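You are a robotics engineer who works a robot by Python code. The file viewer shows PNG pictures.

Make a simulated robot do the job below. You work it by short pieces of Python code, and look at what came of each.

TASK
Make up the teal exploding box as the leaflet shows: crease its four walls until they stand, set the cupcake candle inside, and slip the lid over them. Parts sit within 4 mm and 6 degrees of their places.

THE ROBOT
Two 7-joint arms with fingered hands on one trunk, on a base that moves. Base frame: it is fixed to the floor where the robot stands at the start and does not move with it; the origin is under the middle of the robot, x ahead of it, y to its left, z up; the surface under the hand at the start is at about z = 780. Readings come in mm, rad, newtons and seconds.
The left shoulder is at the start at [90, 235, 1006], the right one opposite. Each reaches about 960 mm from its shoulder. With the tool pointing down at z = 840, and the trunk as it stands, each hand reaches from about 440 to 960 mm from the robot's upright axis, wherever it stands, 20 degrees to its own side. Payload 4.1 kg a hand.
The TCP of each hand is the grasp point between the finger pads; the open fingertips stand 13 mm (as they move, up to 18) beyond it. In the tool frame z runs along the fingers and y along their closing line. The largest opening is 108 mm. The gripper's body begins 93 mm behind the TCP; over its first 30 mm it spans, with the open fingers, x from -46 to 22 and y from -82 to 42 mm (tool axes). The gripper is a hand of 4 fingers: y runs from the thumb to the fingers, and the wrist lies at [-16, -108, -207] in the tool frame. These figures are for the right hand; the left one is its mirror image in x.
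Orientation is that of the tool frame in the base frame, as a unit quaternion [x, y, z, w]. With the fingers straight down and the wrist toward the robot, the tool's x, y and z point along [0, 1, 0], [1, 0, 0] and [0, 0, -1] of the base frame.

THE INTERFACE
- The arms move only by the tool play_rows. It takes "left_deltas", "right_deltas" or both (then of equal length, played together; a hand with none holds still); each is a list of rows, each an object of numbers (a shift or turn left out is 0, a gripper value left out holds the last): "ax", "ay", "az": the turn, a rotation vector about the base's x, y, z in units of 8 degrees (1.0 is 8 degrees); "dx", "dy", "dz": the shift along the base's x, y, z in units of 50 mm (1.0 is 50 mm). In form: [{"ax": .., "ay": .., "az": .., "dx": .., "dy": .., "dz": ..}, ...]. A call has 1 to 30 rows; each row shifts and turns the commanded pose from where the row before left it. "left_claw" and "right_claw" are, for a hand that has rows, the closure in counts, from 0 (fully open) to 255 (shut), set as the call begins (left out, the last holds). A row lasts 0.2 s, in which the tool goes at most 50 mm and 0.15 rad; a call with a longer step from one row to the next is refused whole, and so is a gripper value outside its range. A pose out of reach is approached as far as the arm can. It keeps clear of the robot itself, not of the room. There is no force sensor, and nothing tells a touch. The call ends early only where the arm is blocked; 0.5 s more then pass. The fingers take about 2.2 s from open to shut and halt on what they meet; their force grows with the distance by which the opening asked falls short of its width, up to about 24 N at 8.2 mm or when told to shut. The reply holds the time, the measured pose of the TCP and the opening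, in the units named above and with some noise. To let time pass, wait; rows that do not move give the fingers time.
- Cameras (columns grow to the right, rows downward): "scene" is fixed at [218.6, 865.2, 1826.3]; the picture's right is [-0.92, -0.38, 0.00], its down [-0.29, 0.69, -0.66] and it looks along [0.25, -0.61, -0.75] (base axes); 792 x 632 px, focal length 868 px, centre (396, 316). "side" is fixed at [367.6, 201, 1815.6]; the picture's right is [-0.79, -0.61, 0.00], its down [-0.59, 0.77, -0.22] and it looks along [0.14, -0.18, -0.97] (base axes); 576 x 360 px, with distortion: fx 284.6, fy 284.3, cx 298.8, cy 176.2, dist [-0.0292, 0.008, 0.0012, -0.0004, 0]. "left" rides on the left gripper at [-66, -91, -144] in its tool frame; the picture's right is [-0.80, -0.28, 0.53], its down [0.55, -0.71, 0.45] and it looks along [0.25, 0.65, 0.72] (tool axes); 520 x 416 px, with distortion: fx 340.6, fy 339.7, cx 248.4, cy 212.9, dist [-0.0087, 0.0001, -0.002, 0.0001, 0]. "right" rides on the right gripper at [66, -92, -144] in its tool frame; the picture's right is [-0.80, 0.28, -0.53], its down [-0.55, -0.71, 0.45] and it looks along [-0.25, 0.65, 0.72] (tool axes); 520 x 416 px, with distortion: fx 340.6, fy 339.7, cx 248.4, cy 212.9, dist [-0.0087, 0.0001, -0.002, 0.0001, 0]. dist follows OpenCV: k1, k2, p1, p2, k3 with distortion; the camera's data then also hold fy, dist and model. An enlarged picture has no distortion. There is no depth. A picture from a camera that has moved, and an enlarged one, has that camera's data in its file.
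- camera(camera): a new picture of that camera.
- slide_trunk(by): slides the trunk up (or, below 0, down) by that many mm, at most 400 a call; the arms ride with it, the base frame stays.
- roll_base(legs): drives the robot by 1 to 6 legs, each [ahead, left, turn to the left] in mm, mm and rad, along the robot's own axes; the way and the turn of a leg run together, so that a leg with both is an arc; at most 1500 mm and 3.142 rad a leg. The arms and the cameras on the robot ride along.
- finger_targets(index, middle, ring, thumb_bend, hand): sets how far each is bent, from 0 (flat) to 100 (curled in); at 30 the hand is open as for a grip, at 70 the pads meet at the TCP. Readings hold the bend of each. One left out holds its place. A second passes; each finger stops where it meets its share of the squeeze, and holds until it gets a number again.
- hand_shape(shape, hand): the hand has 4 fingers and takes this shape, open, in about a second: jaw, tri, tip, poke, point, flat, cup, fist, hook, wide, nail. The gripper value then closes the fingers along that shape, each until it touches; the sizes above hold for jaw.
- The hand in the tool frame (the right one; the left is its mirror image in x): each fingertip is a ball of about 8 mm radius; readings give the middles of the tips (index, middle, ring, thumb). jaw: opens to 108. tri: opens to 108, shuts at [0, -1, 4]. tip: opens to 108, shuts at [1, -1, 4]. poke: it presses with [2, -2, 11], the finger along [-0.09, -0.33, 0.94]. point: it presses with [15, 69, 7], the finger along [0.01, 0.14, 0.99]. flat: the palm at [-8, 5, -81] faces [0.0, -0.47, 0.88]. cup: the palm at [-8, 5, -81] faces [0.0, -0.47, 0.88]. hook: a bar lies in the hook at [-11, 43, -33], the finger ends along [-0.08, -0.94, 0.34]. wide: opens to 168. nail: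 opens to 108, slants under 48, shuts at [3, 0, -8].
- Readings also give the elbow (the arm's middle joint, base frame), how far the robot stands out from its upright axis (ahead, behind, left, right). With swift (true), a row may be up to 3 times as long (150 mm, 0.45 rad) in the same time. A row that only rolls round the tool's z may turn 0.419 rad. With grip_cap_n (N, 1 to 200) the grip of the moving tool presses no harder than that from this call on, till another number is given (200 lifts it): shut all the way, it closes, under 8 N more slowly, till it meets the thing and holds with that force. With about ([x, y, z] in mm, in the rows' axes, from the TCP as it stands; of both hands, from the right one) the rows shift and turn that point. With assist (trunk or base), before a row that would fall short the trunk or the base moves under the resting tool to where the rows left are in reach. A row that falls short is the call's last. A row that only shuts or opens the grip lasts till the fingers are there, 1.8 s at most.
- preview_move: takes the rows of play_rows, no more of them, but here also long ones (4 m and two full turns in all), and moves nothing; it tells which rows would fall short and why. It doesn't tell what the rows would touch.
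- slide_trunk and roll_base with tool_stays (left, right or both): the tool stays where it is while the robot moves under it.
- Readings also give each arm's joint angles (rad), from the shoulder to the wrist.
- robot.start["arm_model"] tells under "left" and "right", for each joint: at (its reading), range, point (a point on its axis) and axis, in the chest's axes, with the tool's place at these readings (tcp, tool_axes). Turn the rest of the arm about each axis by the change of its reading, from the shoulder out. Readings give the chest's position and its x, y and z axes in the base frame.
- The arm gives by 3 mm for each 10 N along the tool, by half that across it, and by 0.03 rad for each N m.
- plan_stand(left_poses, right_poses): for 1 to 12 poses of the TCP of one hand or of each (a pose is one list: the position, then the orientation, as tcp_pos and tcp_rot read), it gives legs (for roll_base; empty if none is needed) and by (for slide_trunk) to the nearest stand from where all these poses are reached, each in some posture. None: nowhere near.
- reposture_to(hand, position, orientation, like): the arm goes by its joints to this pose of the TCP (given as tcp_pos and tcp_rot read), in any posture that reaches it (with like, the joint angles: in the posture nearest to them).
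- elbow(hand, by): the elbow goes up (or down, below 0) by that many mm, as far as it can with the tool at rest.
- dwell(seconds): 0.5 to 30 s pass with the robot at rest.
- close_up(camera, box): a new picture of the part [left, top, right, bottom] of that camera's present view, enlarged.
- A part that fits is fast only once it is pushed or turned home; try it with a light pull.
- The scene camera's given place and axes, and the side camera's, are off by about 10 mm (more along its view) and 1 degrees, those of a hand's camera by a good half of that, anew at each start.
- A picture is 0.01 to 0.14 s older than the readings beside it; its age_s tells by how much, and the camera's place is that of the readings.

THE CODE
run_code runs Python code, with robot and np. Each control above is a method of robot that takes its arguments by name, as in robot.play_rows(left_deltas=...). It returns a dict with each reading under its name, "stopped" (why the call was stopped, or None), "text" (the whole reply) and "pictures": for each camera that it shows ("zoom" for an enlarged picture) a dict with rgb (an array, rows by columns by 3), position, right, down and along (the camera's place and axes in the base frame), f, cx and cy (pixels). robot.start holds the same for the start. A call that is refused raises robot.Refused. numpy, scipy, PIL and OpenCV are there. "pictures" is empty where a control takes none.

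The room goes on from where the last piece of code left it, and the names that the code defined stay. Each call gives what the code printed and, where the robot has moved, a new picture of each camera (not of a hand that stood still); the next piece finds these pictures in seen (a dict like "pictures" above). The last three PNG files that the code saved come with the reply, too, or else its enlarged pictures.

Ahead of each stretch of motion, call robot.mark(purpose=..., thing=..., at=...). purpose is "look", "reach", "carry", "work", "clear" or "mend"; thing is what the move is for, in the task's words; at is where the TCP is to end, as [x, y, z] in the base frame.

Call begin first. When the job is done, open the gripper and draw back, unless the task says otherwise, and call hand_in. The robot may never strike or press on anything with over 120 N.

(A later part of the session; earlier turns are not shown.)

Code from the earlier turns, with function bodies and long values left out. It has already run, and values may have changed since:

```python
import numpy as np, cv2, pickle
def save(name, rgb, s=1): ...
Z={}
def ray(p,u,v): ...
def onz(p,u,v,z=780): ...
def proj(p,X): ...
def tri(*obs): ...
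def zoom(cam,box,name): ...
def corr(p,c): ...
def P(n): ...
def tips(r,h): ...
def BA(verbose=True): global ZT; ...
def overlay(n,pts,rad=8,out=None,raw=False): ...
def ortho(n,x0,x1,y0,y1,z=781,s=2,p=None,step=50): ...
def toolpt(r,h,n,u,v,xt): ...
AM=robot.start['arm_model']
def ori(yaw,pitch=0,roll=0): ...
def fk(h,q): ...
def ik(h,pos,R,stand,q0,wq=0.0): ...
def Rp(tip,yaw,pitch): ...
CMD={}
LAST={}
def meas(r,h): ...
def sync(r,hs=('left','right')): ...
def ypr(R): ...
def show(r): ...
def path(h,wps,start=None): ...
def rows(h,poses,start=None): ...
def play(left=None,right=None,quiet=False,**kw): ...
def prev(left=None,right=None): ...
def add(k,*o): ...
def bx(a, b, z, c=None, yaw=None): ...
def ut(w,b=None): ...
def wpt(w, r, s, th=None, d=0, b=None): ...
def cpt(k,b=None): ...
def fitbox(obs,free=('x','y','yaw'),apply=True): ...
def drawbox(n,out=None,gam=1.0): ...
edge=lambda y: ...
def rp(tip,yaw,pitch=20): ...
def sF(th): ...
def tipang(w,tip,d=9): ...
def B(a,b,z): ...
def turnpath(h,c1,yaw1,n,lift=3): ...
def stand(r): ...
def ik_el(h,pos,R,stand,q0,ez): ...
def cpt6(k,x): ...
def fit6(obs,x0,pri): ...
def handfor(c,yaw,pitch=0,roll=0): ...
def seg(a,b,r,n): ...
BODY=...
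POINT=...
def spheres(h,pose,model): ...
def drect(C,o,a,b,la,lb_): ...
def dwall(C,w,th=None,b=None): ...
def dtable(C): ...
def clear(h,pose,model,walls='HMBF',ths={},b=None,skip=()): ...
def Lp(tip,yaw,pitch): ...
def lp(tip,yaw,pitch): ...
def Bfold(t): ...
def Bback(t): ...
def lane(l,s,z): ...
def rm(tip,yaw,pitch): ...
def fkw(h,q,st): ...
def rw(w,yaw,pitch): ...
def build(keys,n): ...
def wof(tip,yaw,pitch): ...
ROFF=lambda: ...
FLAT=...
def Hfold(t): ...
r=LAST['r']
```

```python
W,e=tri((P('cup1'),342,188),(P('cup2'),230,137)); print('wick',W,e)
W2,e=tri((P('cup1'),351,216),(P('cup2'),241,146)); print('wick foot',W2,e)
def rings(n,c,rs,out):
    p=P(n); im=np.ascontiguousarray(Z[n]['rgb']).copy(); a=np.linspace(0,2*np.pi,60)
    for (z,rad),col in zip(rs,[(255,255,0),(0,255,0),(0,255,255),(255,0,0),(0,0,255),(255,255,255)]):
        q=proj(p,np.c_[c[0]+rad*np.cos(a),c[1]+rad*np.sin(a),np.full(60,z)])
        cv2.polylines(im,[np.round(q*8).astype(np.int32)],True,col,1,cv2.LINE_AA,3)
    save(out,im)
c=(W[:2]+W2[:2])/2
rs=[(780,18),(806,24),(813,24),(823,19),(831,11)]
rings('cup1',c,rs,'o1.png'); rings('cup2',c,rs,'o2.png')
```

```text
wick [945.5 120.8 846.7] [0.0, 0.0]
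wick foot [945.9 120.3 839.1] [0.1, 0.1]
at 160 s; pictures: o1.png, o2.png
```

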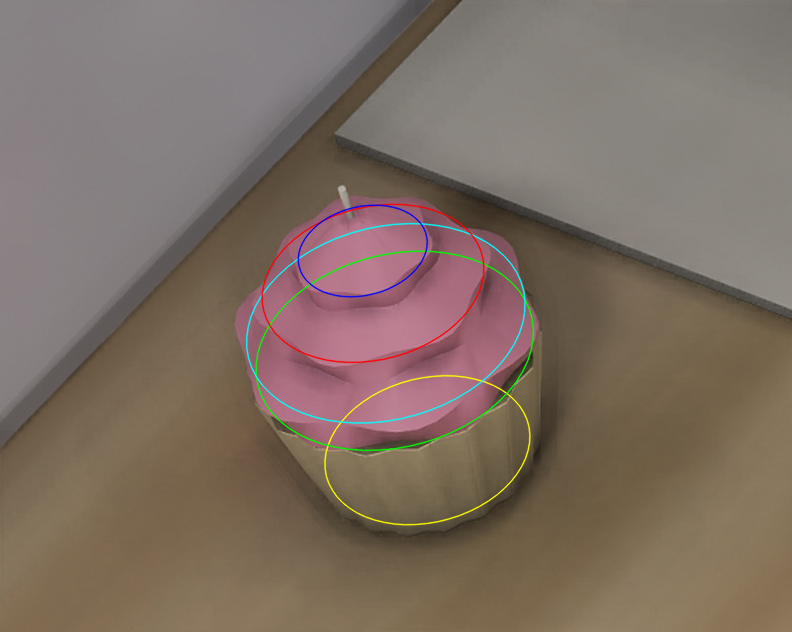

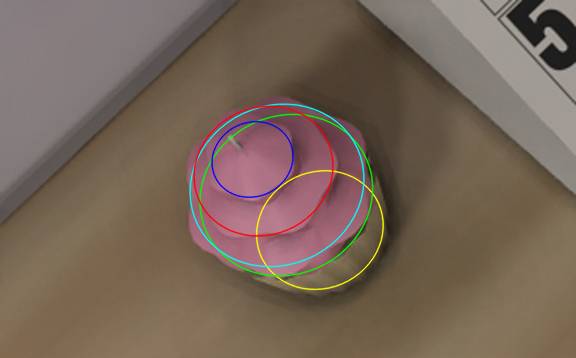

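```python
CUP=np.array([945.9,120.2])
p1,p2=P('cup1'),P('cup2')
print('table back edge',onz(p1,0,446),onz(p1,432,0),onz(p2,0,222),onz(p2,240,0))
print('strip top (z780)',onz(p1,0,410),onz(p1,400,0),onz(p2,0,207),onz(p2,222,0))
zoom('side',[160,0,310,150],'leaf2')
for h in('left','right'):
    print(h,np.array(AM[h]['range']).round(2).tolist())
q=np.array(LAST['r']['left_joint angles']); a,b,pts=fk('left',q); print([np.round(p) for p in pts]); print(np.linalg.norm(pts[3]-pts[1]),np.linalg.norm(pts[5]-pts[3]))
Lp=[list(np.r_[CUP,812])+list(ori(-65).as_quat()),[486,-219,813]+list(ori(-49).as_quat()),[486,-219,950]+list(ori(-49).as_quat()),[585,402,797]+list(ori(-40.5).as_quat()),[486,-219,865]+list(ori(-94).as_quat()),[486,-219,865]+list(ori(-4).as_quat())]
print(robot.plan_stand(left_poses=[[float(v) for v in p] for p in Lp])['text'])
```

```text
table back edge [1016.9  148.3  780. ] [1007.1   22.1  780. ] [1019.5  174.4  780. ] [1011.4   82.1  780. ]
strip top (z780) [1022.   140.9  780. ] [1012.7   24.3  780. ] [1022.6  171.1  780. ] [1015.6   85.2  780. ]
left [[-1.15, 2.97], [-0.4, 2.57], [-2.57, 2.57], [0.03, 2.51], [-2.86, 2.86], [-2.01, 2.01], [-3.0, 3.0]]
right [[-1.15, 2.97], [-0.4, 2.57], [-2.57, 2.57], [0.03, 2.51], [-2.86, 2.86], [-2.01, 2.01], [-3.0, 3.0]]
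[array([ 66., 165.,   1.]), array([ 87., 234.,  17.]), array([187., 290.,  12.]), array([435., 397.,  14.]), array([520., 338.,  51.]), array([699., 211., 130.]), array([701., 199.,  76.])]
384.1427528370234 343.9540050089529
legs: [[375.0, 225.0, 0.0], [0.0, 0.0, -0.262]]
by: 0.0
at 160 s; pictures: scene, side, leaf2.png
```

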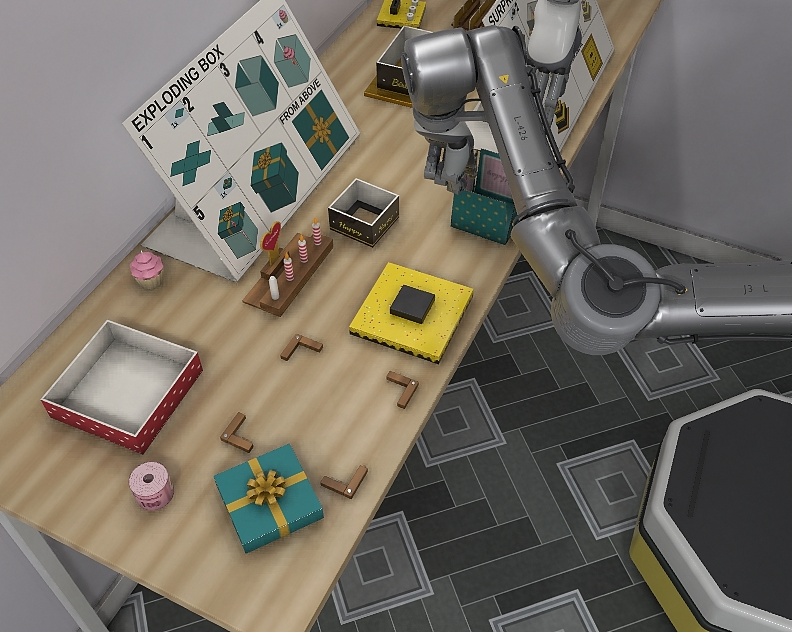

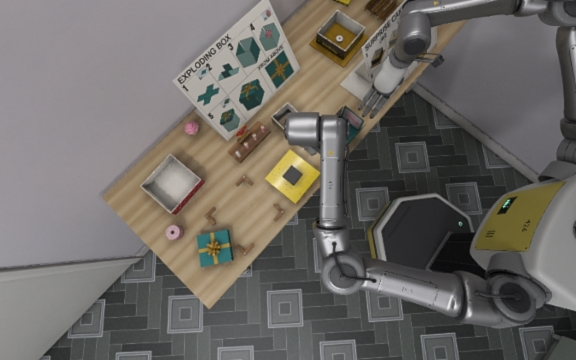

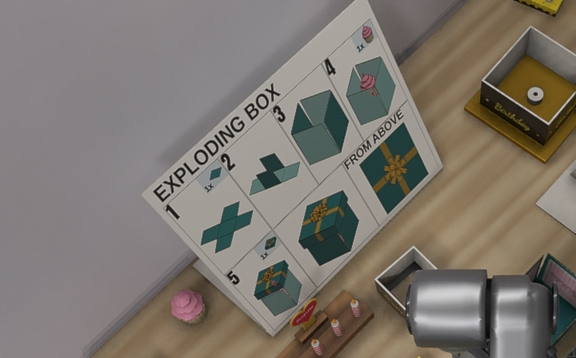

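```python
a,b=P('leaf1'),P('leaf2')
LTL,e1=tri((a,139,267),(b,141,196)); LBL,e2=tri((a,390,612),(b,274,336)); LBR,e3=tri((a,657,293),(b,442,168))
print(LTL,e1,LBL,e2,LBR,e3)
r=LAST['r']; qL=np.array(r['left_joint angles']); qR=np.array(r['right_joint angles'])
print(stand(r))
targets={'cup':(np.r_[CUP,812],ori(-62)),'cupup':(np.r_[CUP+[-30,30],930],ori(-62)),'box':([486,-219,813],ori(-49)),'boxup':([486,-219,950],ori(-49)),'sq1':([486,-219,862],ori(-94)),'sq2':([486,-219,862],ori(-4)),'lid':([585,402,797],ori(-40.5))}
for st in [(179,16,-15,90),(100,0,-30,90),(100,50,-30,90),(60,0,-30,90),(120,0,-20,90),(120,-50,-20,90),(80,60,-40,90),(120,0,-20,150),(120,0,-20,30)]:
    out=[]
    for k,(p_,R_) in targets.items():
        q,e,m,j,el,wr=ik('left',p_,R_,st,qL); out.append(f'{k}:{e:.0f}/{m:.2f}j{j+1}')
    print(st,' '.join(out))
```

```text
[ 959.5   64.8 1046.9] [0.8, 0.8] [814.2  71.2 780.5] [0.9, 0.9] [ 781.4 -341.8  782.4] [0.4, 0.4]
(-197.2, -210.0, np.float64(-0.34377467707849396), 94.60000000000002)
(179, 16, -15, 90) cup:0/0.89j4 cupup:0/0.74j4 box:0/0.13j4 boxup:0/0.06j4 sq1:0/0.13j4 sq2:0/0.20j7 lid:3/0.00j4
(100, 0, -30, 90) cup:0/0.96j6 cupup:0/0.87j6 box:0/0.00j4 boxup:14/0.00j4 sq1:0/0.02j4 sq2:0/0.05j4 lid:0/0.16j4
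(100, 50, -30, 90) cup:0/0.98j6 cupup:0/0.89j4 box:0/0.14j4 boxup:0/0.06j4 sq1:0/0.15j4 sq2:0/0.21j4 lid:0/0.03j4
(60, 0, -30, 90) cup:0/0.90j6 cupup:0/0.81j6 box:0/0.06j4 boxup:1/0.00j4 sq1:0/0.10j4 sq2:0/0.09j4 lid:0/0.18j2
(120, 0, -20, 90) cup:0/0.94j6 cupup:0/0.86j6 box:0/0.10j4 boxup:0/0.02j4 sq1:0/0.12j4 sq2:0/0.16j4 lid:0/0.10j4
(120, -50, -20, 90) cup:0/0.92j6 cupup:0/0.83j6 box:0/0.00j4 boxup:23/0.00j4 sq1:0/0.00j4 sq2:0/0.01j4 lid:0/0.24j2
(80, 60, -40, 90) cup:0/0.99j6 cupup:0/0.88j6 box:0/0.06j4 boxup:1/0.00j4 sq1:0/0.08j4 sq2:0/0.12j4 lid:0/0.07j4
(120, 0, -20, 150) cup:0/0.99j6 cupup:0/0.92j6 box:0/0.19j4 boxup:0/0.03j4 sq1:0/0.17j4 sq2:0/0.20j4 lid:0/0.17j4
(120, 0, -20, 30) cup:0/0.89j6 cupup:0/0.79j6 box:0/0.04j4 boxup:0/0.04j4 sq1:0/0.10j4 sq2:0/0.14j4 lid:0/0.10j4
at 160 s; pictures: none, as the robot has not moved
```

```python
res=[]
pR,RR=meas(r,'right')
for x in(-20,20,60):
  for y in(-120,-60,0,60):
    for hd in(0,-12,-24):
      for dz in(95,):
        st=(x,y,hd,dz); ms=[]
        for k in('cup','box','boxup','sq2','lid'):
            q,e,m,j,el,wr=ik('left',*targets[k],st,qL); ms.append(m if e<1 else -e/100)
        q,e,m,j,el,wr=ik('right',pR,RR,st,qR); mr=m if e<1 else -e/100
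        res.append((min(ms),st,np.round(ms,2),round(mr,2)))
res.sort(key=lambda t:-t[0])
for t in res[:14]: print(round(t[0],2),t[1:])
```

```text
0.24 ((20, 60, -24, 95), array([0.7, 0.4, 0.3, 0.4, 0.2]), np.float64(0.68))
0.22 ((60, 0, -12, 95), array([0.7, 0.3, 0.2, 0.3, 0.3]), np.float64(0.46))
0.19 ((60, 60, -12, 95), array([0.7, 0.5, 0.4, 0.5, 0.2]), np.float64(0.54))
0.14 ((60, 60, -24, 95), array([0.9, 0.3, 0.2, 0.4, 0.1]), np.float64(0.68))
0.13 ((20, 0, -24, 95), array([0.7, 0.2, 0.1, 0.2, 0.3]), np.float64(0.73))
0.07 ((60, -60, -12, 95), array([0.6, 0.1, 0.1, 0.2, 0.4]), np.float64(0.41))
0.06 ((60, 0, -24, 95), array([0.9, 0.1, 0.1, 0.2, 0.2]), np.float64(0.61))
0.0 ((20, -60, -24, 95), array([0.6, 0.1, 0. , 0.1, 0.4]), np.float64(0.7))
-0.1 ((60, -120, -12, 95), array([ 0.4,  0. , -0.1,  0. ,  0.4]), np.float64(0.4))
-0.16 ((60, -60, -24, 95), array([ 0.8,  0. , -0.2,  0. ,  0.3]), np.float64(0.57))
-0.18 ((-20, 60, -24, 95), array([-0.2,  0.5,  0.4,  0.5,  0.3]), np.float64(0.66))
-0.18 ((20, 0, -12, 95), array([-0.2,  0.4,  0.3,  0.4,  0.4]), np.float64(0.58))
-0.18 ((-20, 0, -24, 95), array([-0.2,  0.3,  0.2,  0.3,  0.5]), np.float64(0.72))
-0.19 ((20, 60, -12, 95), array([-0.2,  0.5,  0.5,  0.5,  0.3]), np.float64(0.64))
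at 160 s; pictures: none, as the robot has not moved
```

```python
x0,y0,h0=LAST['r']['robot x, y, heading']; th=np.radians(-16)-h0
d=np.array([70-x0,25-y0]); a=-(h0+th/2); v=np.array([[np.cos(a),-np.sin(a)],[np.sin(a),np.cos(a)]])@d*(th/2)/np.sin(th/2)
print(v,th)
robot.mark(purpose='reach',thing='cupcake candle',at=[946,120,812])
r=robot.roll_base(legs=[[float(v[0]),float(v[1]),float(th)]],tool_stays='right')
print(r['stopped'],r['robot x, y, heading']); sync(r); show(r); print(r['left_joint angles'],r['right_joint angles'],r['chest position'])
```

```text
[230.4 269.8] -0.2732526803190927
None [62.6, 22.6, -0.278]
l [787.3  27.1 975.8] [-101.1  -24.8    0.1] err [0. 0. 0.] [0. 0. 0.] open 54.6 bend [0.0, 99.0, 100.0, 99.0] elb [591.0, 289.8, 1099.3]
r [ 424.8 -363.1  982.4] [ 87.  -27.8   0.2] err [0. 0. 0.] [0. 0. 0.] open 54.6 bend [0.0, 0.0, 0.0, 95.0] elb [173.1, -541.1, 1310.6]
t 167.4
[1.358, 0.775, -0.812, 1.454, 1.588, -1.775, -0.55] [2.199, 1.403, -2.185, 2.019, -0.974, 1.129, 2.053] [68.6, 21.4, 1086.9]
at 167 s; pictures: scene, left, side
```

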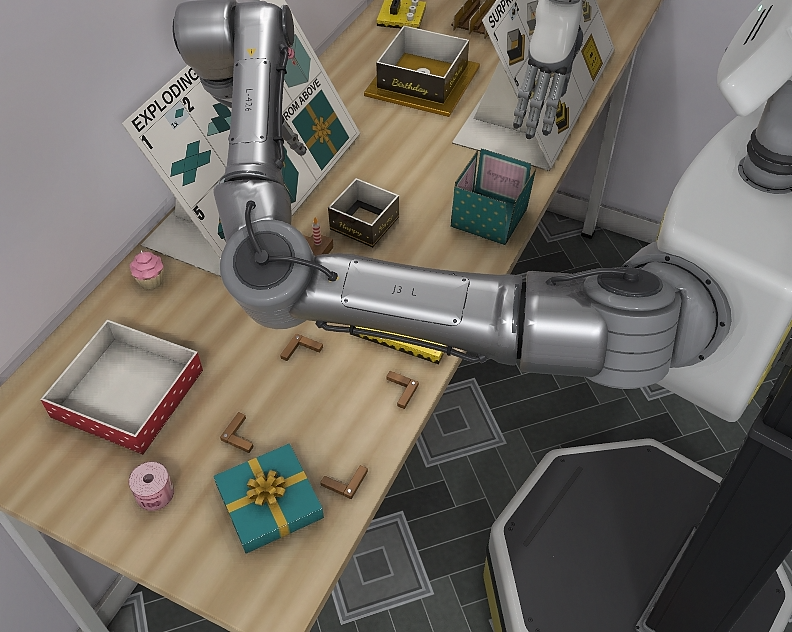

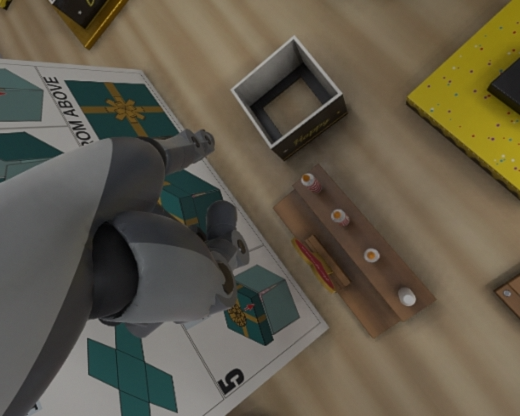

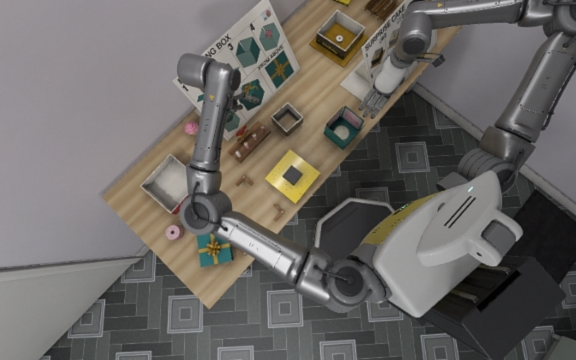

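```python
zoom('scene',[425,140,560,248],'c9'); zoom('side',[308,102,380,152],'s14')
drawbox('c9','ov1.png'); drawbox('s14','ov2.png')
```

```text
at 167 s; pictures: s14.png, ov1.png, ov2.png
```

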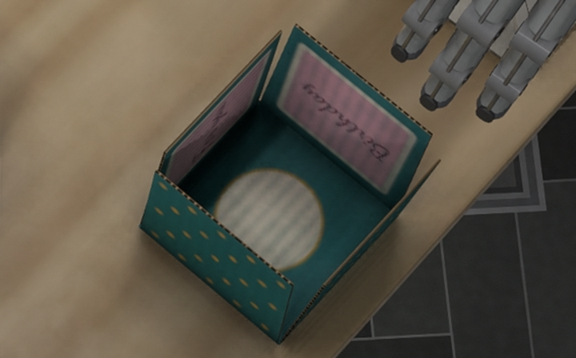

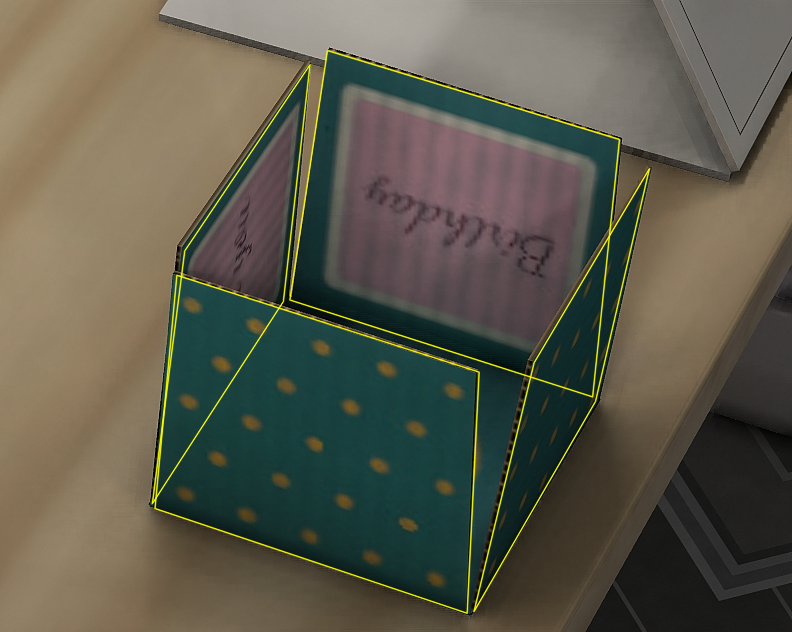

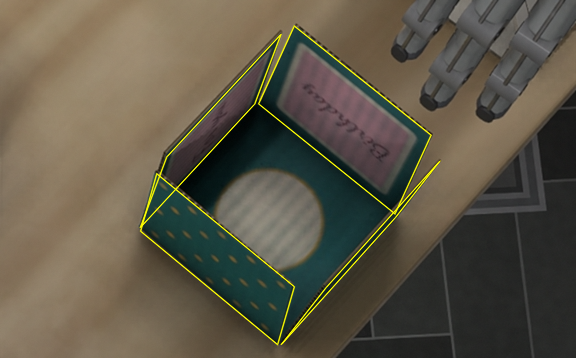

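View c9.png

```text
The path c9.png is not an absolute path, it should start with `/`. Maybe you meant /c9.png?
```

```python
obs=[(k,'c9',u,v) for k,u,v in [('B1',329,49),('B2',621,138),('F2',309,62),('F1',178,246),('H2',174,272),('H1',478,370),('M2',529,364),('M1',650,168),('cHF',152,505),('cMH',471,613),('cBM',599,402)]]+\
[(k,'s14',u,v) for k,u,v in [('B1',296,24),('B2',432,135),('F2',281,31),('F1',164,152),('H2',156,171),('H1',292,283),('M1',440,160),('cHF',139,228),('cMH',280,343)]]
fitbox(obs,free=('x','y','yaw','H','M','B','F'))
p=P('s14'); print([onz(p,u,v,782).round(1) for u,v in[(270,168),(325,220),(216,212),(281,271)]])
robot.mark(purpose='reach',thing='cupcake candle',at=[946,120,812])
r=robot.hand_shape(shape='tri',hand='left'); show(r); print(r['left_fingertips'],r['left_shape'])
```

```text
{'x': 485.9, 'y': -220.1, 'yaw': 85.3, 'H': 87.2, 'M': 86.3, 'B': 88.4, 'F': 91.2}
[('B1', 'c9', [0.4, -0.2]), ('B2', 'c9', [0.0, 0.2]), ('F2', 'c9', [-0.5, -0.3]), ('F1', 'c9', [0.4, -0.0]), ('H2', 'c9', [0.6, -0.0]), ('H1', 'c9', [-0.2, 0.2]), ('M2', 'c9', [0.6, -0.8]), ('M1', 'c9', [-0.2, -0.0]), ('cHF', 'c9', [-0.4, -0.7]), ('cMH', 'c9', [-0.7, -0.0]), ('cBM', 'c9', [-0.3, -0.9]), ('B1', 's14', [-0.0, 0.3]), ('B2', 's14', [-0.1, -0.1]), ('F2', 's14', [-0.4, 0.0]), ('F1', 's14', [0.4, 0.3]), ('H2', 's14', [0.4, 0.1]), ('H1', 's14', [0.6, 1.2]), ('M1', 's14', [-0.3, 0.3]), ('cHF', 's14', [0.2, -0.9]), ('cMH', 's14', [-1.0, 0.8])]
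[array([ 503.1, -245.5,  782. ]), array([ 461.7, -239.1,  782. ]), array([ 511.5, -206.7,  782. ]), array([ 463.6, -200.7,  782. ])]
l [786.7  27.2 976.3] [-101.1  -24.8    0.1] err [-0.6  0.1  0.5] [0. 0. 0.] open 100.5 bend [28.0, 36.0, 96.0, 27.0] elb [591.0, 289.8, 1099.3]
r [ 424.3 -363.2  982.5] [ 87.  -27.8   0.2] err [-0.5 -0.1  0.1] [0. 0. 0.] open 54.8 bend [0.0, 0.0, 0.0, 97.0] elb [173.1, -541.1, 1310.6]
t 168.3
[[-9.7, 65.4, 2.0], [9.2, 52.8, 4.7], [26.8, -7.5, -60.9], [7.2, -54.4, 4.1]] tri
at 168 s; pictures: scene, left, side
```

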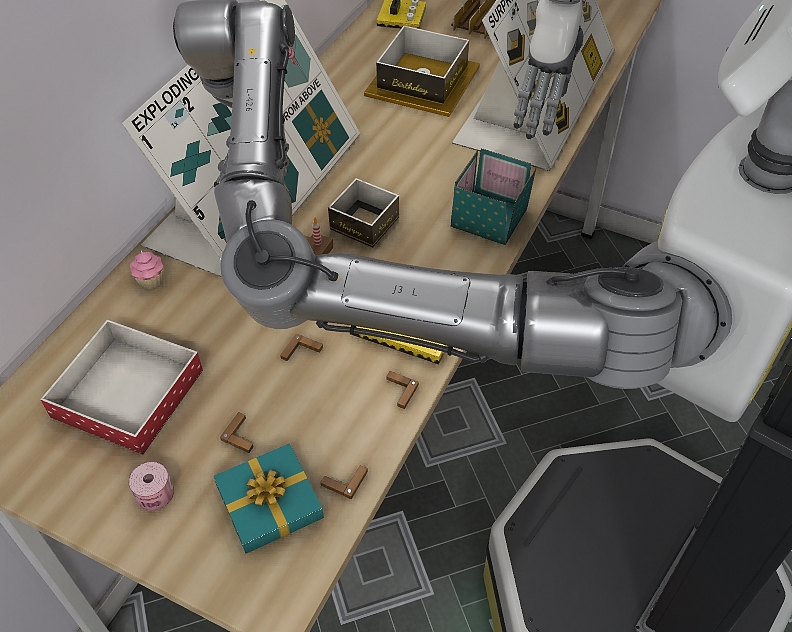

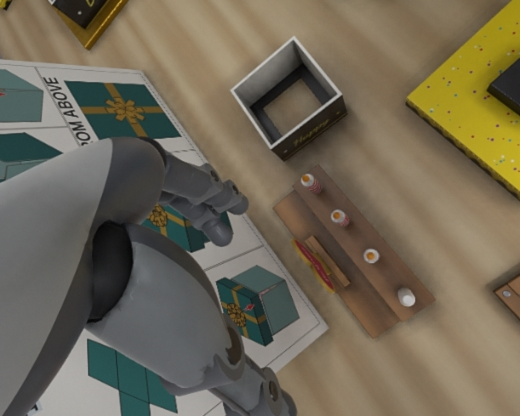

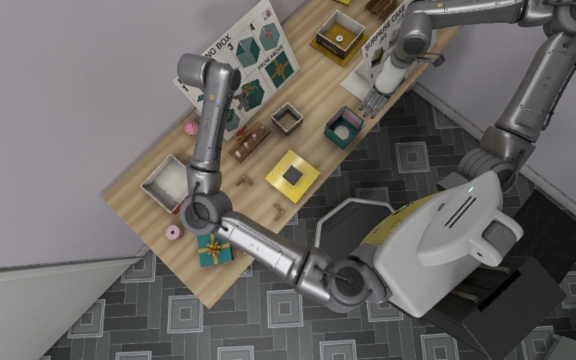

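```python
print('wedge',onz(P('leaf1'),255,470,783),onz(P('leaf1'),305,481,783))
def chain(ps,r,n=3): return [(np.array(a)+(np.array(b)-np.array(a))*t,r) for a,b in zip(ps[:-1],ps[1:]) for t in np.linspace(0,1,n,endpoint=False)]+[(np.array(ps[-1],float),r)]
def TRIm(o=68):
    t=o/2+8; k=(t-33)*0.55
    return chain([(6,28,-82),(8,50+k,-47),(9,47+k*1.4,-20)],10.5)+[((9,t,5),8)]+chain([(-12,28,-82),(-11,55+k,-48),(-10,52+k*1.4,-20)],10.5)+[((-10,t,5),8)]+chain([(-32,33,-92),(-29,15,-47),(-27,-8,-61)],11)+chain([(5,-30,-100),(0,-40-k,-60)],16)+chain([(0,-40-k,-60),(-3,-42-1.4*k,-24)],11)+[((-4,-t,3),8)]+BODY
eu=(LTL-LBL)/np.linalg.norm(LTL-LBL); ev=(LBR-LBL); ev-=eu*(ev@eu); Lw=np.linalg.norm(ev); ev/=Lw; Lh=np.linalg.norm(LTL-LBL)
def dleaf(C):
    D=C-LBL; u=np.clip(D@eu,0,Lh); v=np.clip(D@ev,0,Lw); return np.linalg.norm(D-np.outer(u,eu)-np.outer(v,ev),axis=1)
def cl(ps,model):
    a=[];b=[]
    for po in ps:
        C,r_=spheres('left',po,model); a.append((dleaf(C)-r_-2).min()); b.append((1007+0.08*C[:,1]-C[:,0]-r_).min())
    return np.round(a).astype(int).tolist(),int(min(b))
for yw in(-45,-55,-65,-75):
    ps=path('left',[((830,170,950),ori(yw-15,-8),40),((925,160,905),ori(yw),35),((946,120,862),None,20),((946,120,812),None,12)])
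    print(yw,cl(ps,TRIm(70)))
prev(left=ps)
```

```text
wedge [986.  -20.9 783. ] [943.  -24.7 783. ]
-45 ([78, 68, 59, 50, 44, 54, 43, 35, 38, 53, 49, 46, 45, 41, 44, 46, 49, 53, 54], 6)
-55 ([77, 67, 56, 49, 54, 39, 32, 31, 45, 43, 42, 40, 39, 42, 45, 48, 51, 55], 12)
-65 ([76, 65, 57, 57, 38, 29, 27, 37, 36, 36, 36, 37, 41, 44, 47, 50, 54], 15)
-75 ([78, 68, 61, 63, 40, 27, 26, 30, 29, 30, 32, 33, 37, 41, 45, 48, 52], 18)
left every row is in reach
left fingertips at the last pose, as now bent (base frame): [[953.0, 58.0, 810.0], [969.0, 67.0, 808.0], [969.0, 136.0, 873.0], [937.0, 181.0, 811.0]]
at 168 s; pictures: scene, left, side
```

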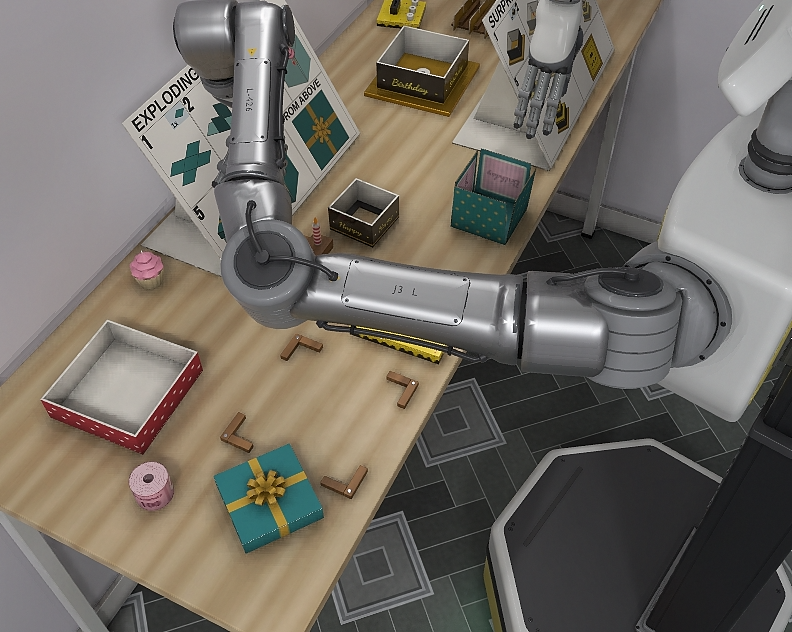

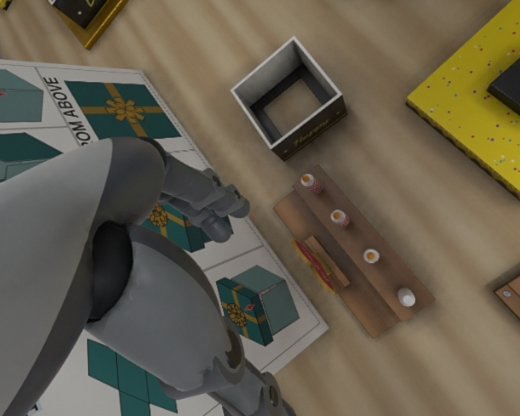

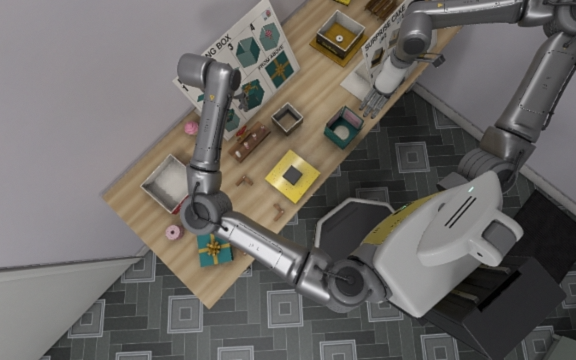

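```python
robot.mark(purpose='reach',thing='cupcake candle',at=[946,120,812])
ps=path('left',[((830,165,950),ori(-80,-8),45),((915,160,910),ori(-65),40),((943,126,872),None,25)])
print(cl(ps,TRIm(74)))
r=play(left=ps,left_claw=80); print(r['left_fingertips'],r['left_joint angles'],r['chest position'])
zoom('left',[120,80,520,400],'l8'); zoom('scene',[60,110,260,310],'c10'); zoom('side',[130,70,250,170],'s15')
```

```text
([76, 64, 54, 53, 30, 25, 30, 30, 33, 35], 18)
l [942.  127.  873.6] [-64.9  -0.    0. ] err [-1.   1.   1.6] [0.  0.  0.1] open 76.6 bend [42.0, 42.0, 95.0, 42.0] elb [576.3, 328.3, 1034.0]
r [ 423.4 -363.   982.4] [ 87.  -27.8   0.2] err [-1.4  0.1  0. ] [0. 0. 0.] open 54.8 bend [0.0, 0.0, 0.0, 97.0] elb [176.6, -544.2, 1318.3]
t 171.0
[[-9.8, 45.9, 4.8], [9.4, 45.2, 3.9], [26.8, -6.7, -61.1], [5.3, -44.1, 3.5]] [1.133, 0.794, -0.623, 0.995, 1.478, -1.279, -0.6] [67.5, 22.9, 1093.7]
at 171 s; pictures: scene, left, side, l8.png, c10.png, s15.png
```

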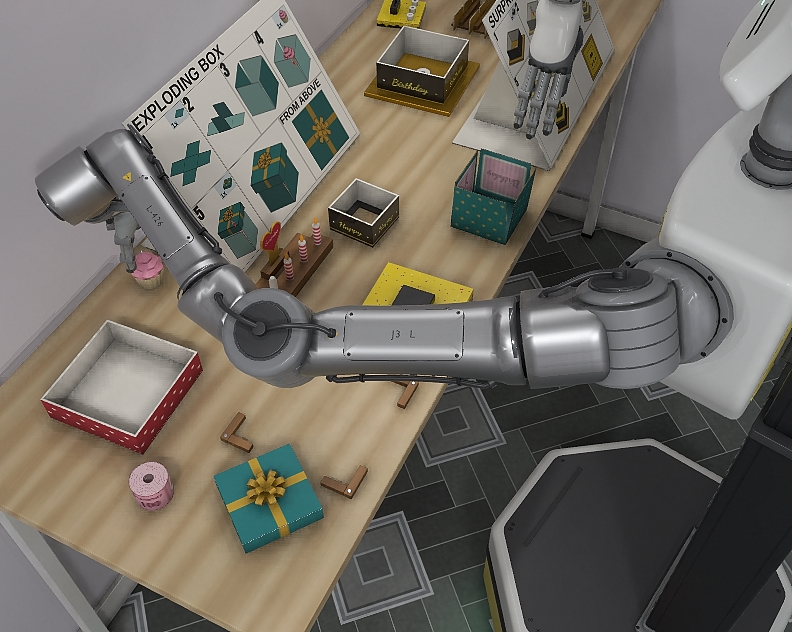

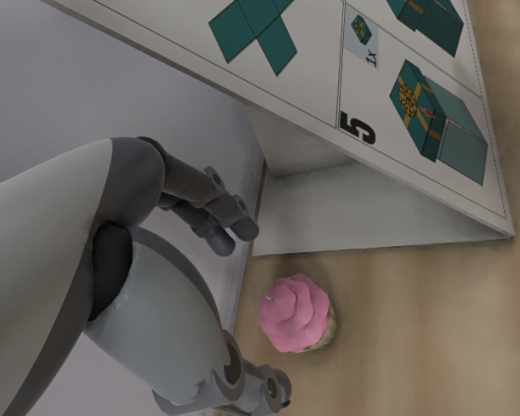

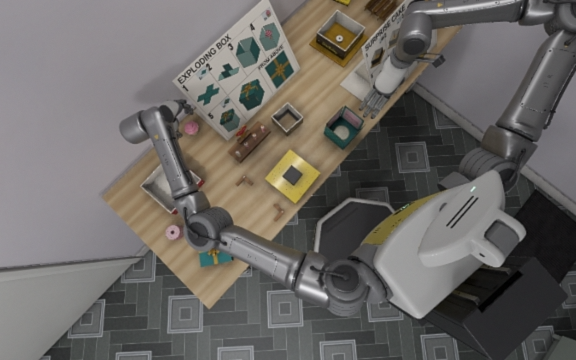

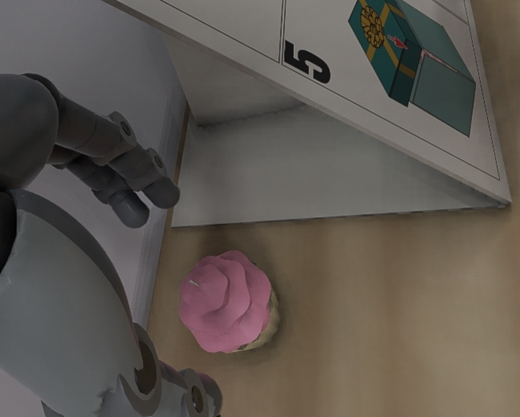

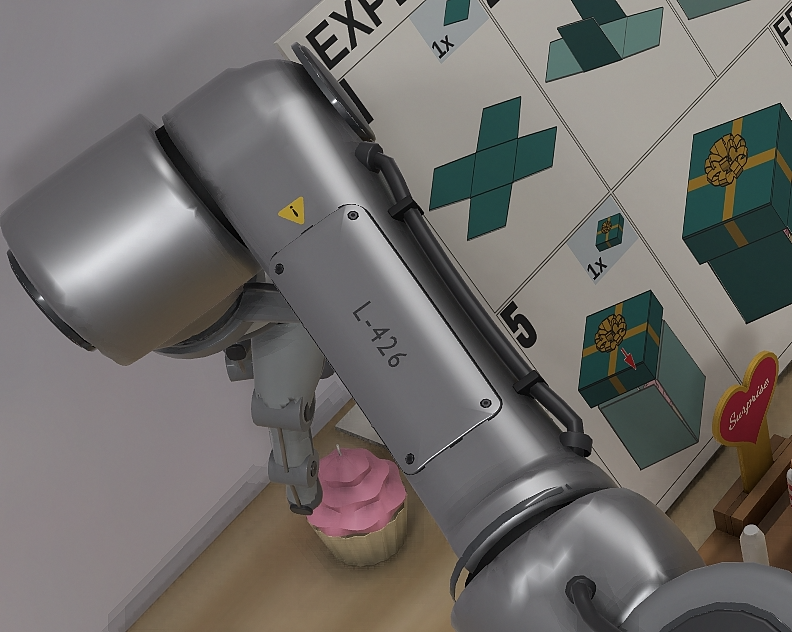

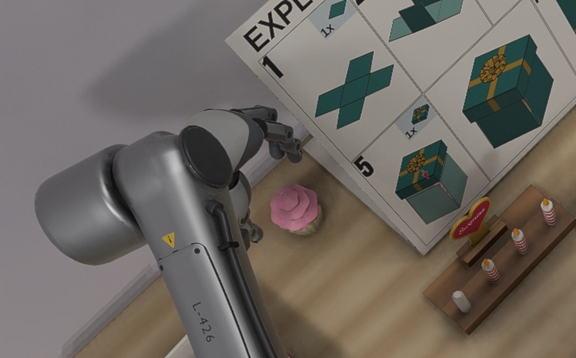

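```python
c10,s15,l8=P('c10'),P('s15'),P('l8')
print('cap',tri((c10,322,90),(s15,205,155)),'other cap',tri((c10,45,305),(s15,48,225)))
q=np.array(r['left_joint angles']); print([p.round() for p in fkw('left',q,stand(r))[2]])
q2=ik('left',[946,120,812],ori(-65),stand(r),q); print(q2[1:4],[p.round() for p in fkw('left',q2[0],stand(r))[2]])
pL,RL=meas(r,'left')
def tool(X): return RL.inv().apply(X-pL)
def onx(p,u,v,x):
    o,d=ray(p,u,v); o=tool(o); d=RL.inv().apply(d); return o+d*(x-o[0])/d[0]
for nm,u,v,x in[('idx PIP',125,127,-19),('idx DIP',158,160,-18),('idx tip',163,193,-9.8),('mid tip',132,210,9.4),('th MCP',146,355,-9),('th IP',197,398,-5)]: print(nm,onx(l8,u,v,x).round(1))
print('wick by hand cam',onz(l8,190,282,846.5), tri((l8,190,282),(P('cup1'),342,188),(P('cup2'),230,137)))
zoom('scene',[95,195,175,285],'c11'); zoom('side',[165,92,205,130],'s16'); zoom('left',[130,120,340,416],'l9')
```

```text
cap (array([ 856.8,  155.2, 1114.4]), [2.1, 2.1]) other cap (array([ 929.5,  269.3, 1076.7]), [6.0, 6.0])
[array([ 176.,  162., 1094.]), array([ 215.,  224., 1106.]), array([ 320.,  261., 1082.]), array([ 580.,  322., 1039.]), array([ 685.,  291., 1052.]), array([ 907.,  227., 1088.]), array([ 921.,  197., 1044.])]
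(np.float64(0.00936072811448571), np.float64(0.8277011022772129), 3) [array([ 176.,  162., 1094.]), array([ 214.,  224., 1106.]), array([ 321.,  256., 1077.]), array([ 580.,  304., 1020.]), array([ 687.,  279., 1019.]), array([ 915.,  225., 1019.]), array([929., 195., 975.])]
idx PIP [-19.   49.  -38.8]
idx DIP [-18.   47.8 -12.7]
idx tip [-9.8 40.6  0.3]
mid tip [ 9.4 44.2  2.4]
th MCP [ -9.  -44.7 -49.8]
th IP [ -5.  -51.6 -19.5]
wick by hand cam [948.2 121.1 846.5] (array([946.4, 120.9, 846.7]), [1.5, 0.8, 0.8])
at 171 s; pictures: c11.png, s16.png, l9.png
```

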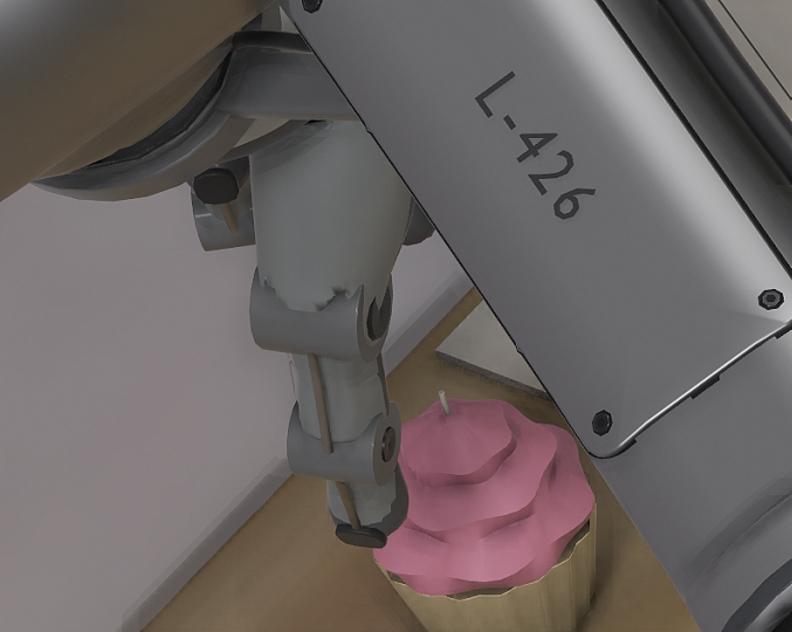

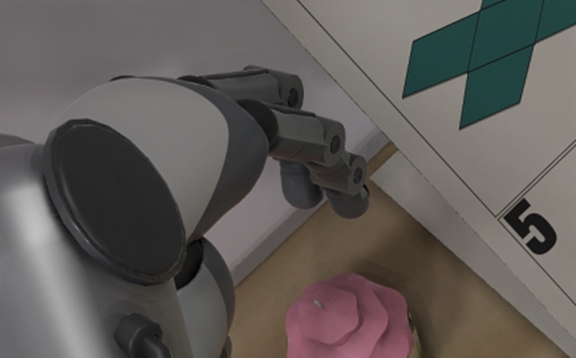

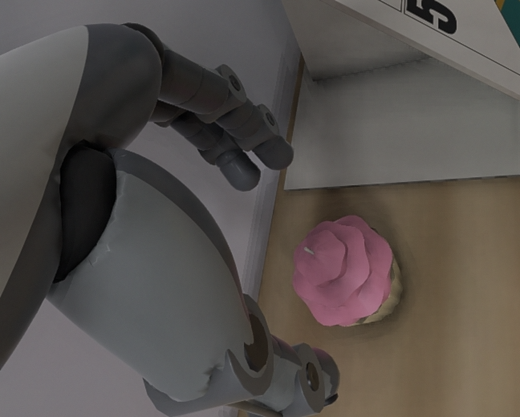

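```python
l9,s16,c11=P('l9'),P('s16'),P('c11')
for nm,o in[('idx PIP',((l9,231,81),(s16,337,145))),('idx DIP',((l9,269,119),(s16,358,176))),('idx tip',((l9,274,153),(s16,348,198))),('mid tip',((l9,240,172),(s16,302,188))),('th MCP',((l9,255,338),(c11,378,313))),('th IP',((l9,312,375),(c11,388,443)))]:
    X,e=tri(*o); print(nm,tool(X).round(1),e)
print('mid PIP',onx(s16,292,95,1).round(1), onx(s16,337,145,-19).round(1))
print(r['left_fingertips'])
```

```text
idx PIP [-20.9  46.3 -41. ] [1.9, 1.9]
idx DIP [-18.3  47.2 -11.7] [1.2, 1.2]
idx tip [-8.9 43.9  4.7] [1.3, 1.3]
mid tip [ 7.7 42.2  0.5] [1.4, 1.4]
th MCP [-11.1 -48.4 -53. ] [1.2, 1.2]
th IP [ -5.3 -51.3 -17.7] [1.1, 1.1]
mid PIP [  1.   62.8 -38. ] [-19.   48.9 -33.2]
[[-9.8, 45.9, 4.8], [9.4, 45.2, 3.9], [26.8, -6.7, -61.1], [5.3, -44.1, 3.5]]
at 171 s; pictures: none, as the robot has not moved
```

```python
robot.mark(purpose='reach',thing='cupcake candle',at=[947,121,812])
ps=path('left',[((947.5,120,850),ori(-65,3),20),((947.7,119.8,810.5),None,14)])
r=play(left=ps); print(tips(r,'left').round(1))
r=play(left=[CMD['left']]*1,left_claw=255,grip_cap_n=8); print(r['left_fingertips'])
zoom('left',[130,120,400,416],'l10'); zoom('scene',[95,215,185,305],'c12'); zoom('side',[160,100,220,150],'s17')
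```

```text
l [947.  120.9 809.3] [-64.9   3.   -0.2] err [-0.7  1.1 -1.2] [-0.1  0.2  0.1] open 76.6 bend [42.0, 42.0, 95.0, 42.0] elb [572.3, 320.0, 1005.7]
r [ 423.8 -363.3  982.2] [ 87.  -27.8   0.3] err [-1.  -0.2 -0.2] [ 0.   0.1 -0. ] open 54.5 bend [0.0, 0.0, 0.0, 96.0] elb [172.0, -541.9, 1316.0]
t 172.8
[[957.6  75.  806.9]
 [974.7  83.8 807.7]
 [967.3 141.3 869.9]
 [933.2 162.9 803.5]]
l [945.5 120.7 811.2] [-64.9   3.   -0.2] err [-2.2  0.9  0.7] [-0.1  0.2  0.1] open 45.1 bend [55.0, 55.0, 95.0, 52.0] elb [572.3, 319.2, 1004.4]
r [ 423.8 -363.3  982.2] [ 87.  -27.8   0.3] err [-1.  -0.2 -0.2] [ 0.   0.1 -0. ] open 54.5 bend [0.0, 0.0, 0.0, 97.0] elb [174.3, -544.0, 1316.5]
t 174.7
[[-9.0, 27.8, 3.6], [9.1, 28.0, 3.7], [26.8, -6.7, -61.1], [2.6, -34.3, 3.2]]
at 175 s; pictures: scene, left, side, l10.png, c12.png, s17.png
```

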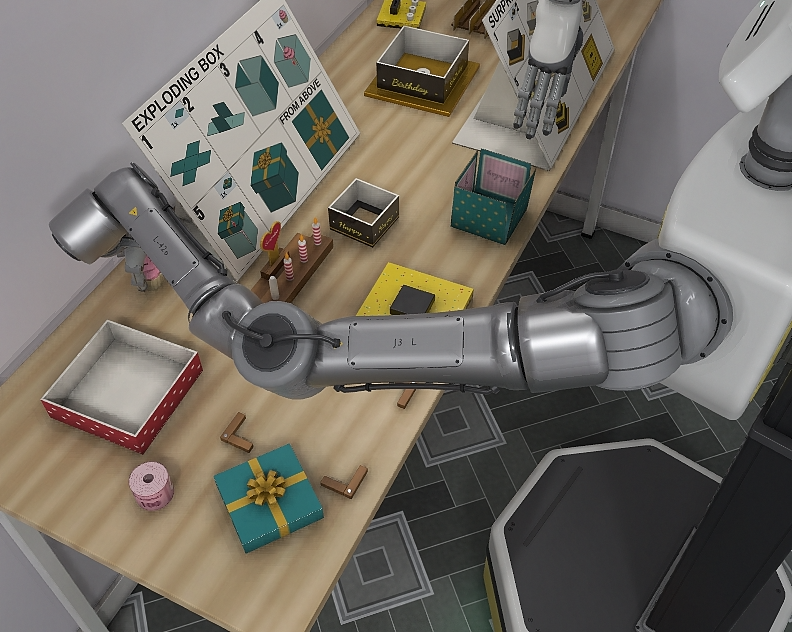

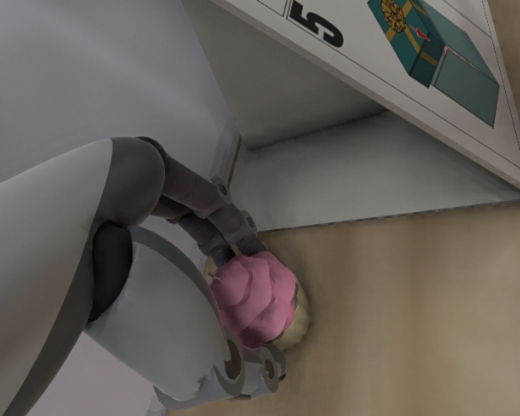

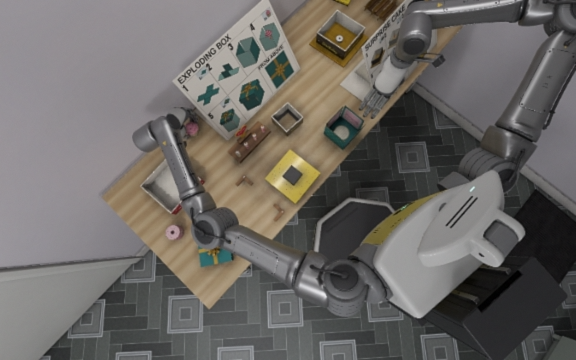

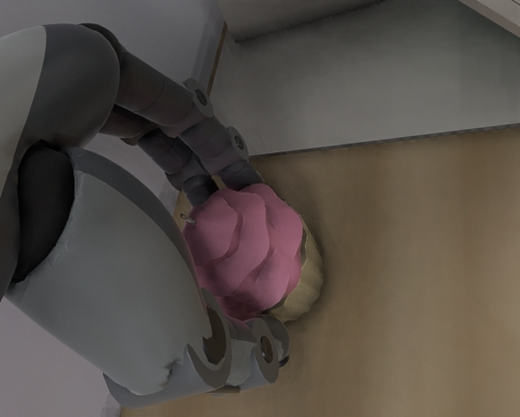

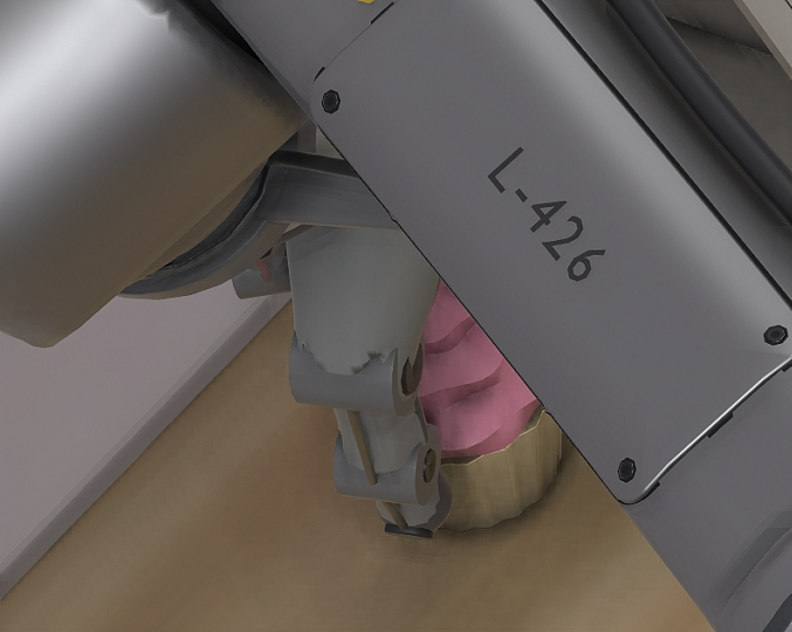

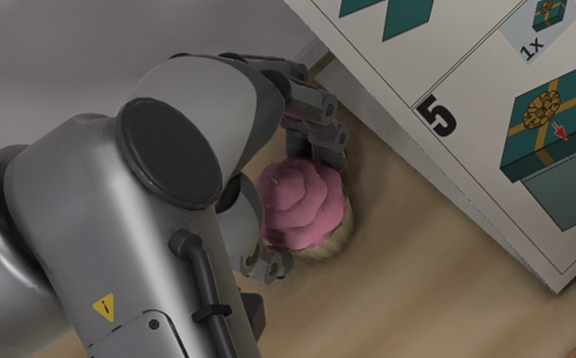

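```python
rg=LAST['r']; pL,RL=meas(rg,'left')
X,e=tri((P('l10'),182,215),(P('s17'),272,176)); print('wick',X,e,tool(X)); print(onz(P('s17'),272,176,846.5),onz(P('l10'),182,215,846.5))
rr=robot.camera(camera='right'); save('r_now.png',rr['pictures']['right']['rgb']); print(rr['pictures']['right']['position'])
print(tips(rg,'right').round())
```

```text
wick [941.7 123.2 851.3] [0.4, 0.4] [ -2.5  -1.8 -40.2]
[944.2 122.6 846.5] [946.4 121.  846.5]
[ 359.6 -373.6 1152. ]
[[ 417. -258.  958.]
 [ 442. -253.  946.]
 [ 465. -261.  956.]
 [ 415. -319.  992.]]
at 175 s; pictures: r_now.png
```

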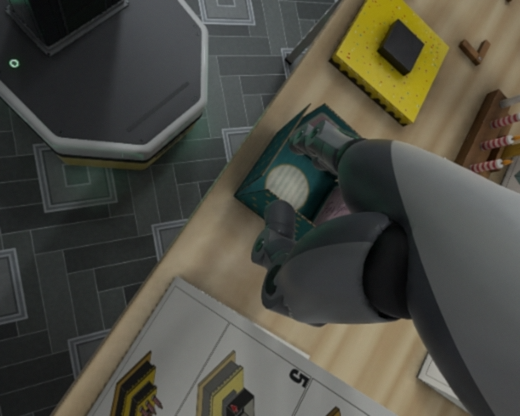

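```python
pr=rr['pictures']['right']; pR,RR=meas(rg,'right')
def camat(p0,pose0,pose):
    q=dict(p0); dR=pose[1]*pose0[1].inv()
    q['position']=pose[0]+dR.apply(np.array(p0['position'])-pose0[0])
    for k in('right','down','along'): q[k]=dR.apply(np.array(p0[k]))
    return q
cor=np.array([cpt(k) for k in('H1','H2','B1','B2','cBM','cFB','cMH','cHF')])
for pos,yw,pt in[((424,-450,985),87,-28),((424,-450,985),75,-28),((410,-440,985),70,-33),((400,-440,980),70,-28),((410,-450,970),72,-35)]:
    po=(np.array(pos,float),ori(yw,pt)); q=camat(pr,(pR,RR),po)
    print(pos,yw,pt,proj(q,cor).round().astype(int).tolist(),clear('right',po,FLAT,walls=''),ik('right',*po,stand(rg),np.array(rg['right_joint angles']))[1:4])
psL=path('left',[((947,122,835),None,13),((940,135,880),None,28),((905,165,925),None,40),((820,160,960),ori(-62,3),48),((600,-90,960),ori(-57,3),50),((500,-205,945),ori(-55,3),42),((487,-221,925),None,20)])
print(len(psL),cl(psL,TRIm(50))); prev(left=psL)
```

```text
(424, -450, 985) 87 -28 [[358, 24], [415, 82], [373, 158], [308, 101], [267, 125], [326, 174], [306, 67], [361, 117]] {'tab': (162, 16), 'leaf': (52, 23)} (np.float64(0.012654490604728572), np.float64(0.6075352759383563), 5)
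(424, -450, 985) 75 -28 [[312, -14], [381, 35], [351, 122], [276, 77], [239, 108], [309, 146], [268, 39], [333, 80]] {'tab': (162, 16), 'leaf': (31, 23)} (np.float64(0.01549765800739999), np.float64(0.6346691350421765), 5)
(410, -440, 985) 70 -33 [[318, -37], [395, 9], [366, 110], [284, 70], [248, 98], [322, 131], [274, 20], [344, 57]] {'tab': (153, 16), 'leaf': (33, 23)} (np.float64(0.021843281243653267), np.float64(0.585531770861792), 3)
(400, -440, 980) 70 -28 [[312, -12], [384, 32], [362, 124], [284, 86], [246, 115], [317, 147], [268, 42], [335, 77]] {'tab': (157, 16), 'leaf': (43, 23)} (np.float64(0.01982774175247706), np.float64(0.5640188261483243), 3)
(410, -450, 970) 72 -35 [[346, -64], [425, -10], [389, 96], [305, 50], [264, 81], [339, 119], [295, 0], [366, 43]] {'tab': (134, 16), 'leaf': (23, 23)} (np.float64(0.021224602750723267), np.float64(0.5846695013399008), 3)
21 ([53, 50, 43, 38, 32, 40, 45, 70, 79, 102, 127, 151, 176, 201, 225, 243, 261, 279, 297, 297, 298], 16)
left every row is in reach
left fingertips at the last pose, as now bent (base frame): [[495.0, -248.0, 923.0], [510.0, -237.0, 923.0], [502.0, -196.0, 985.0], [469.0, -190.0, 921.0]]
at 175 s; pictures: scene, side
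```

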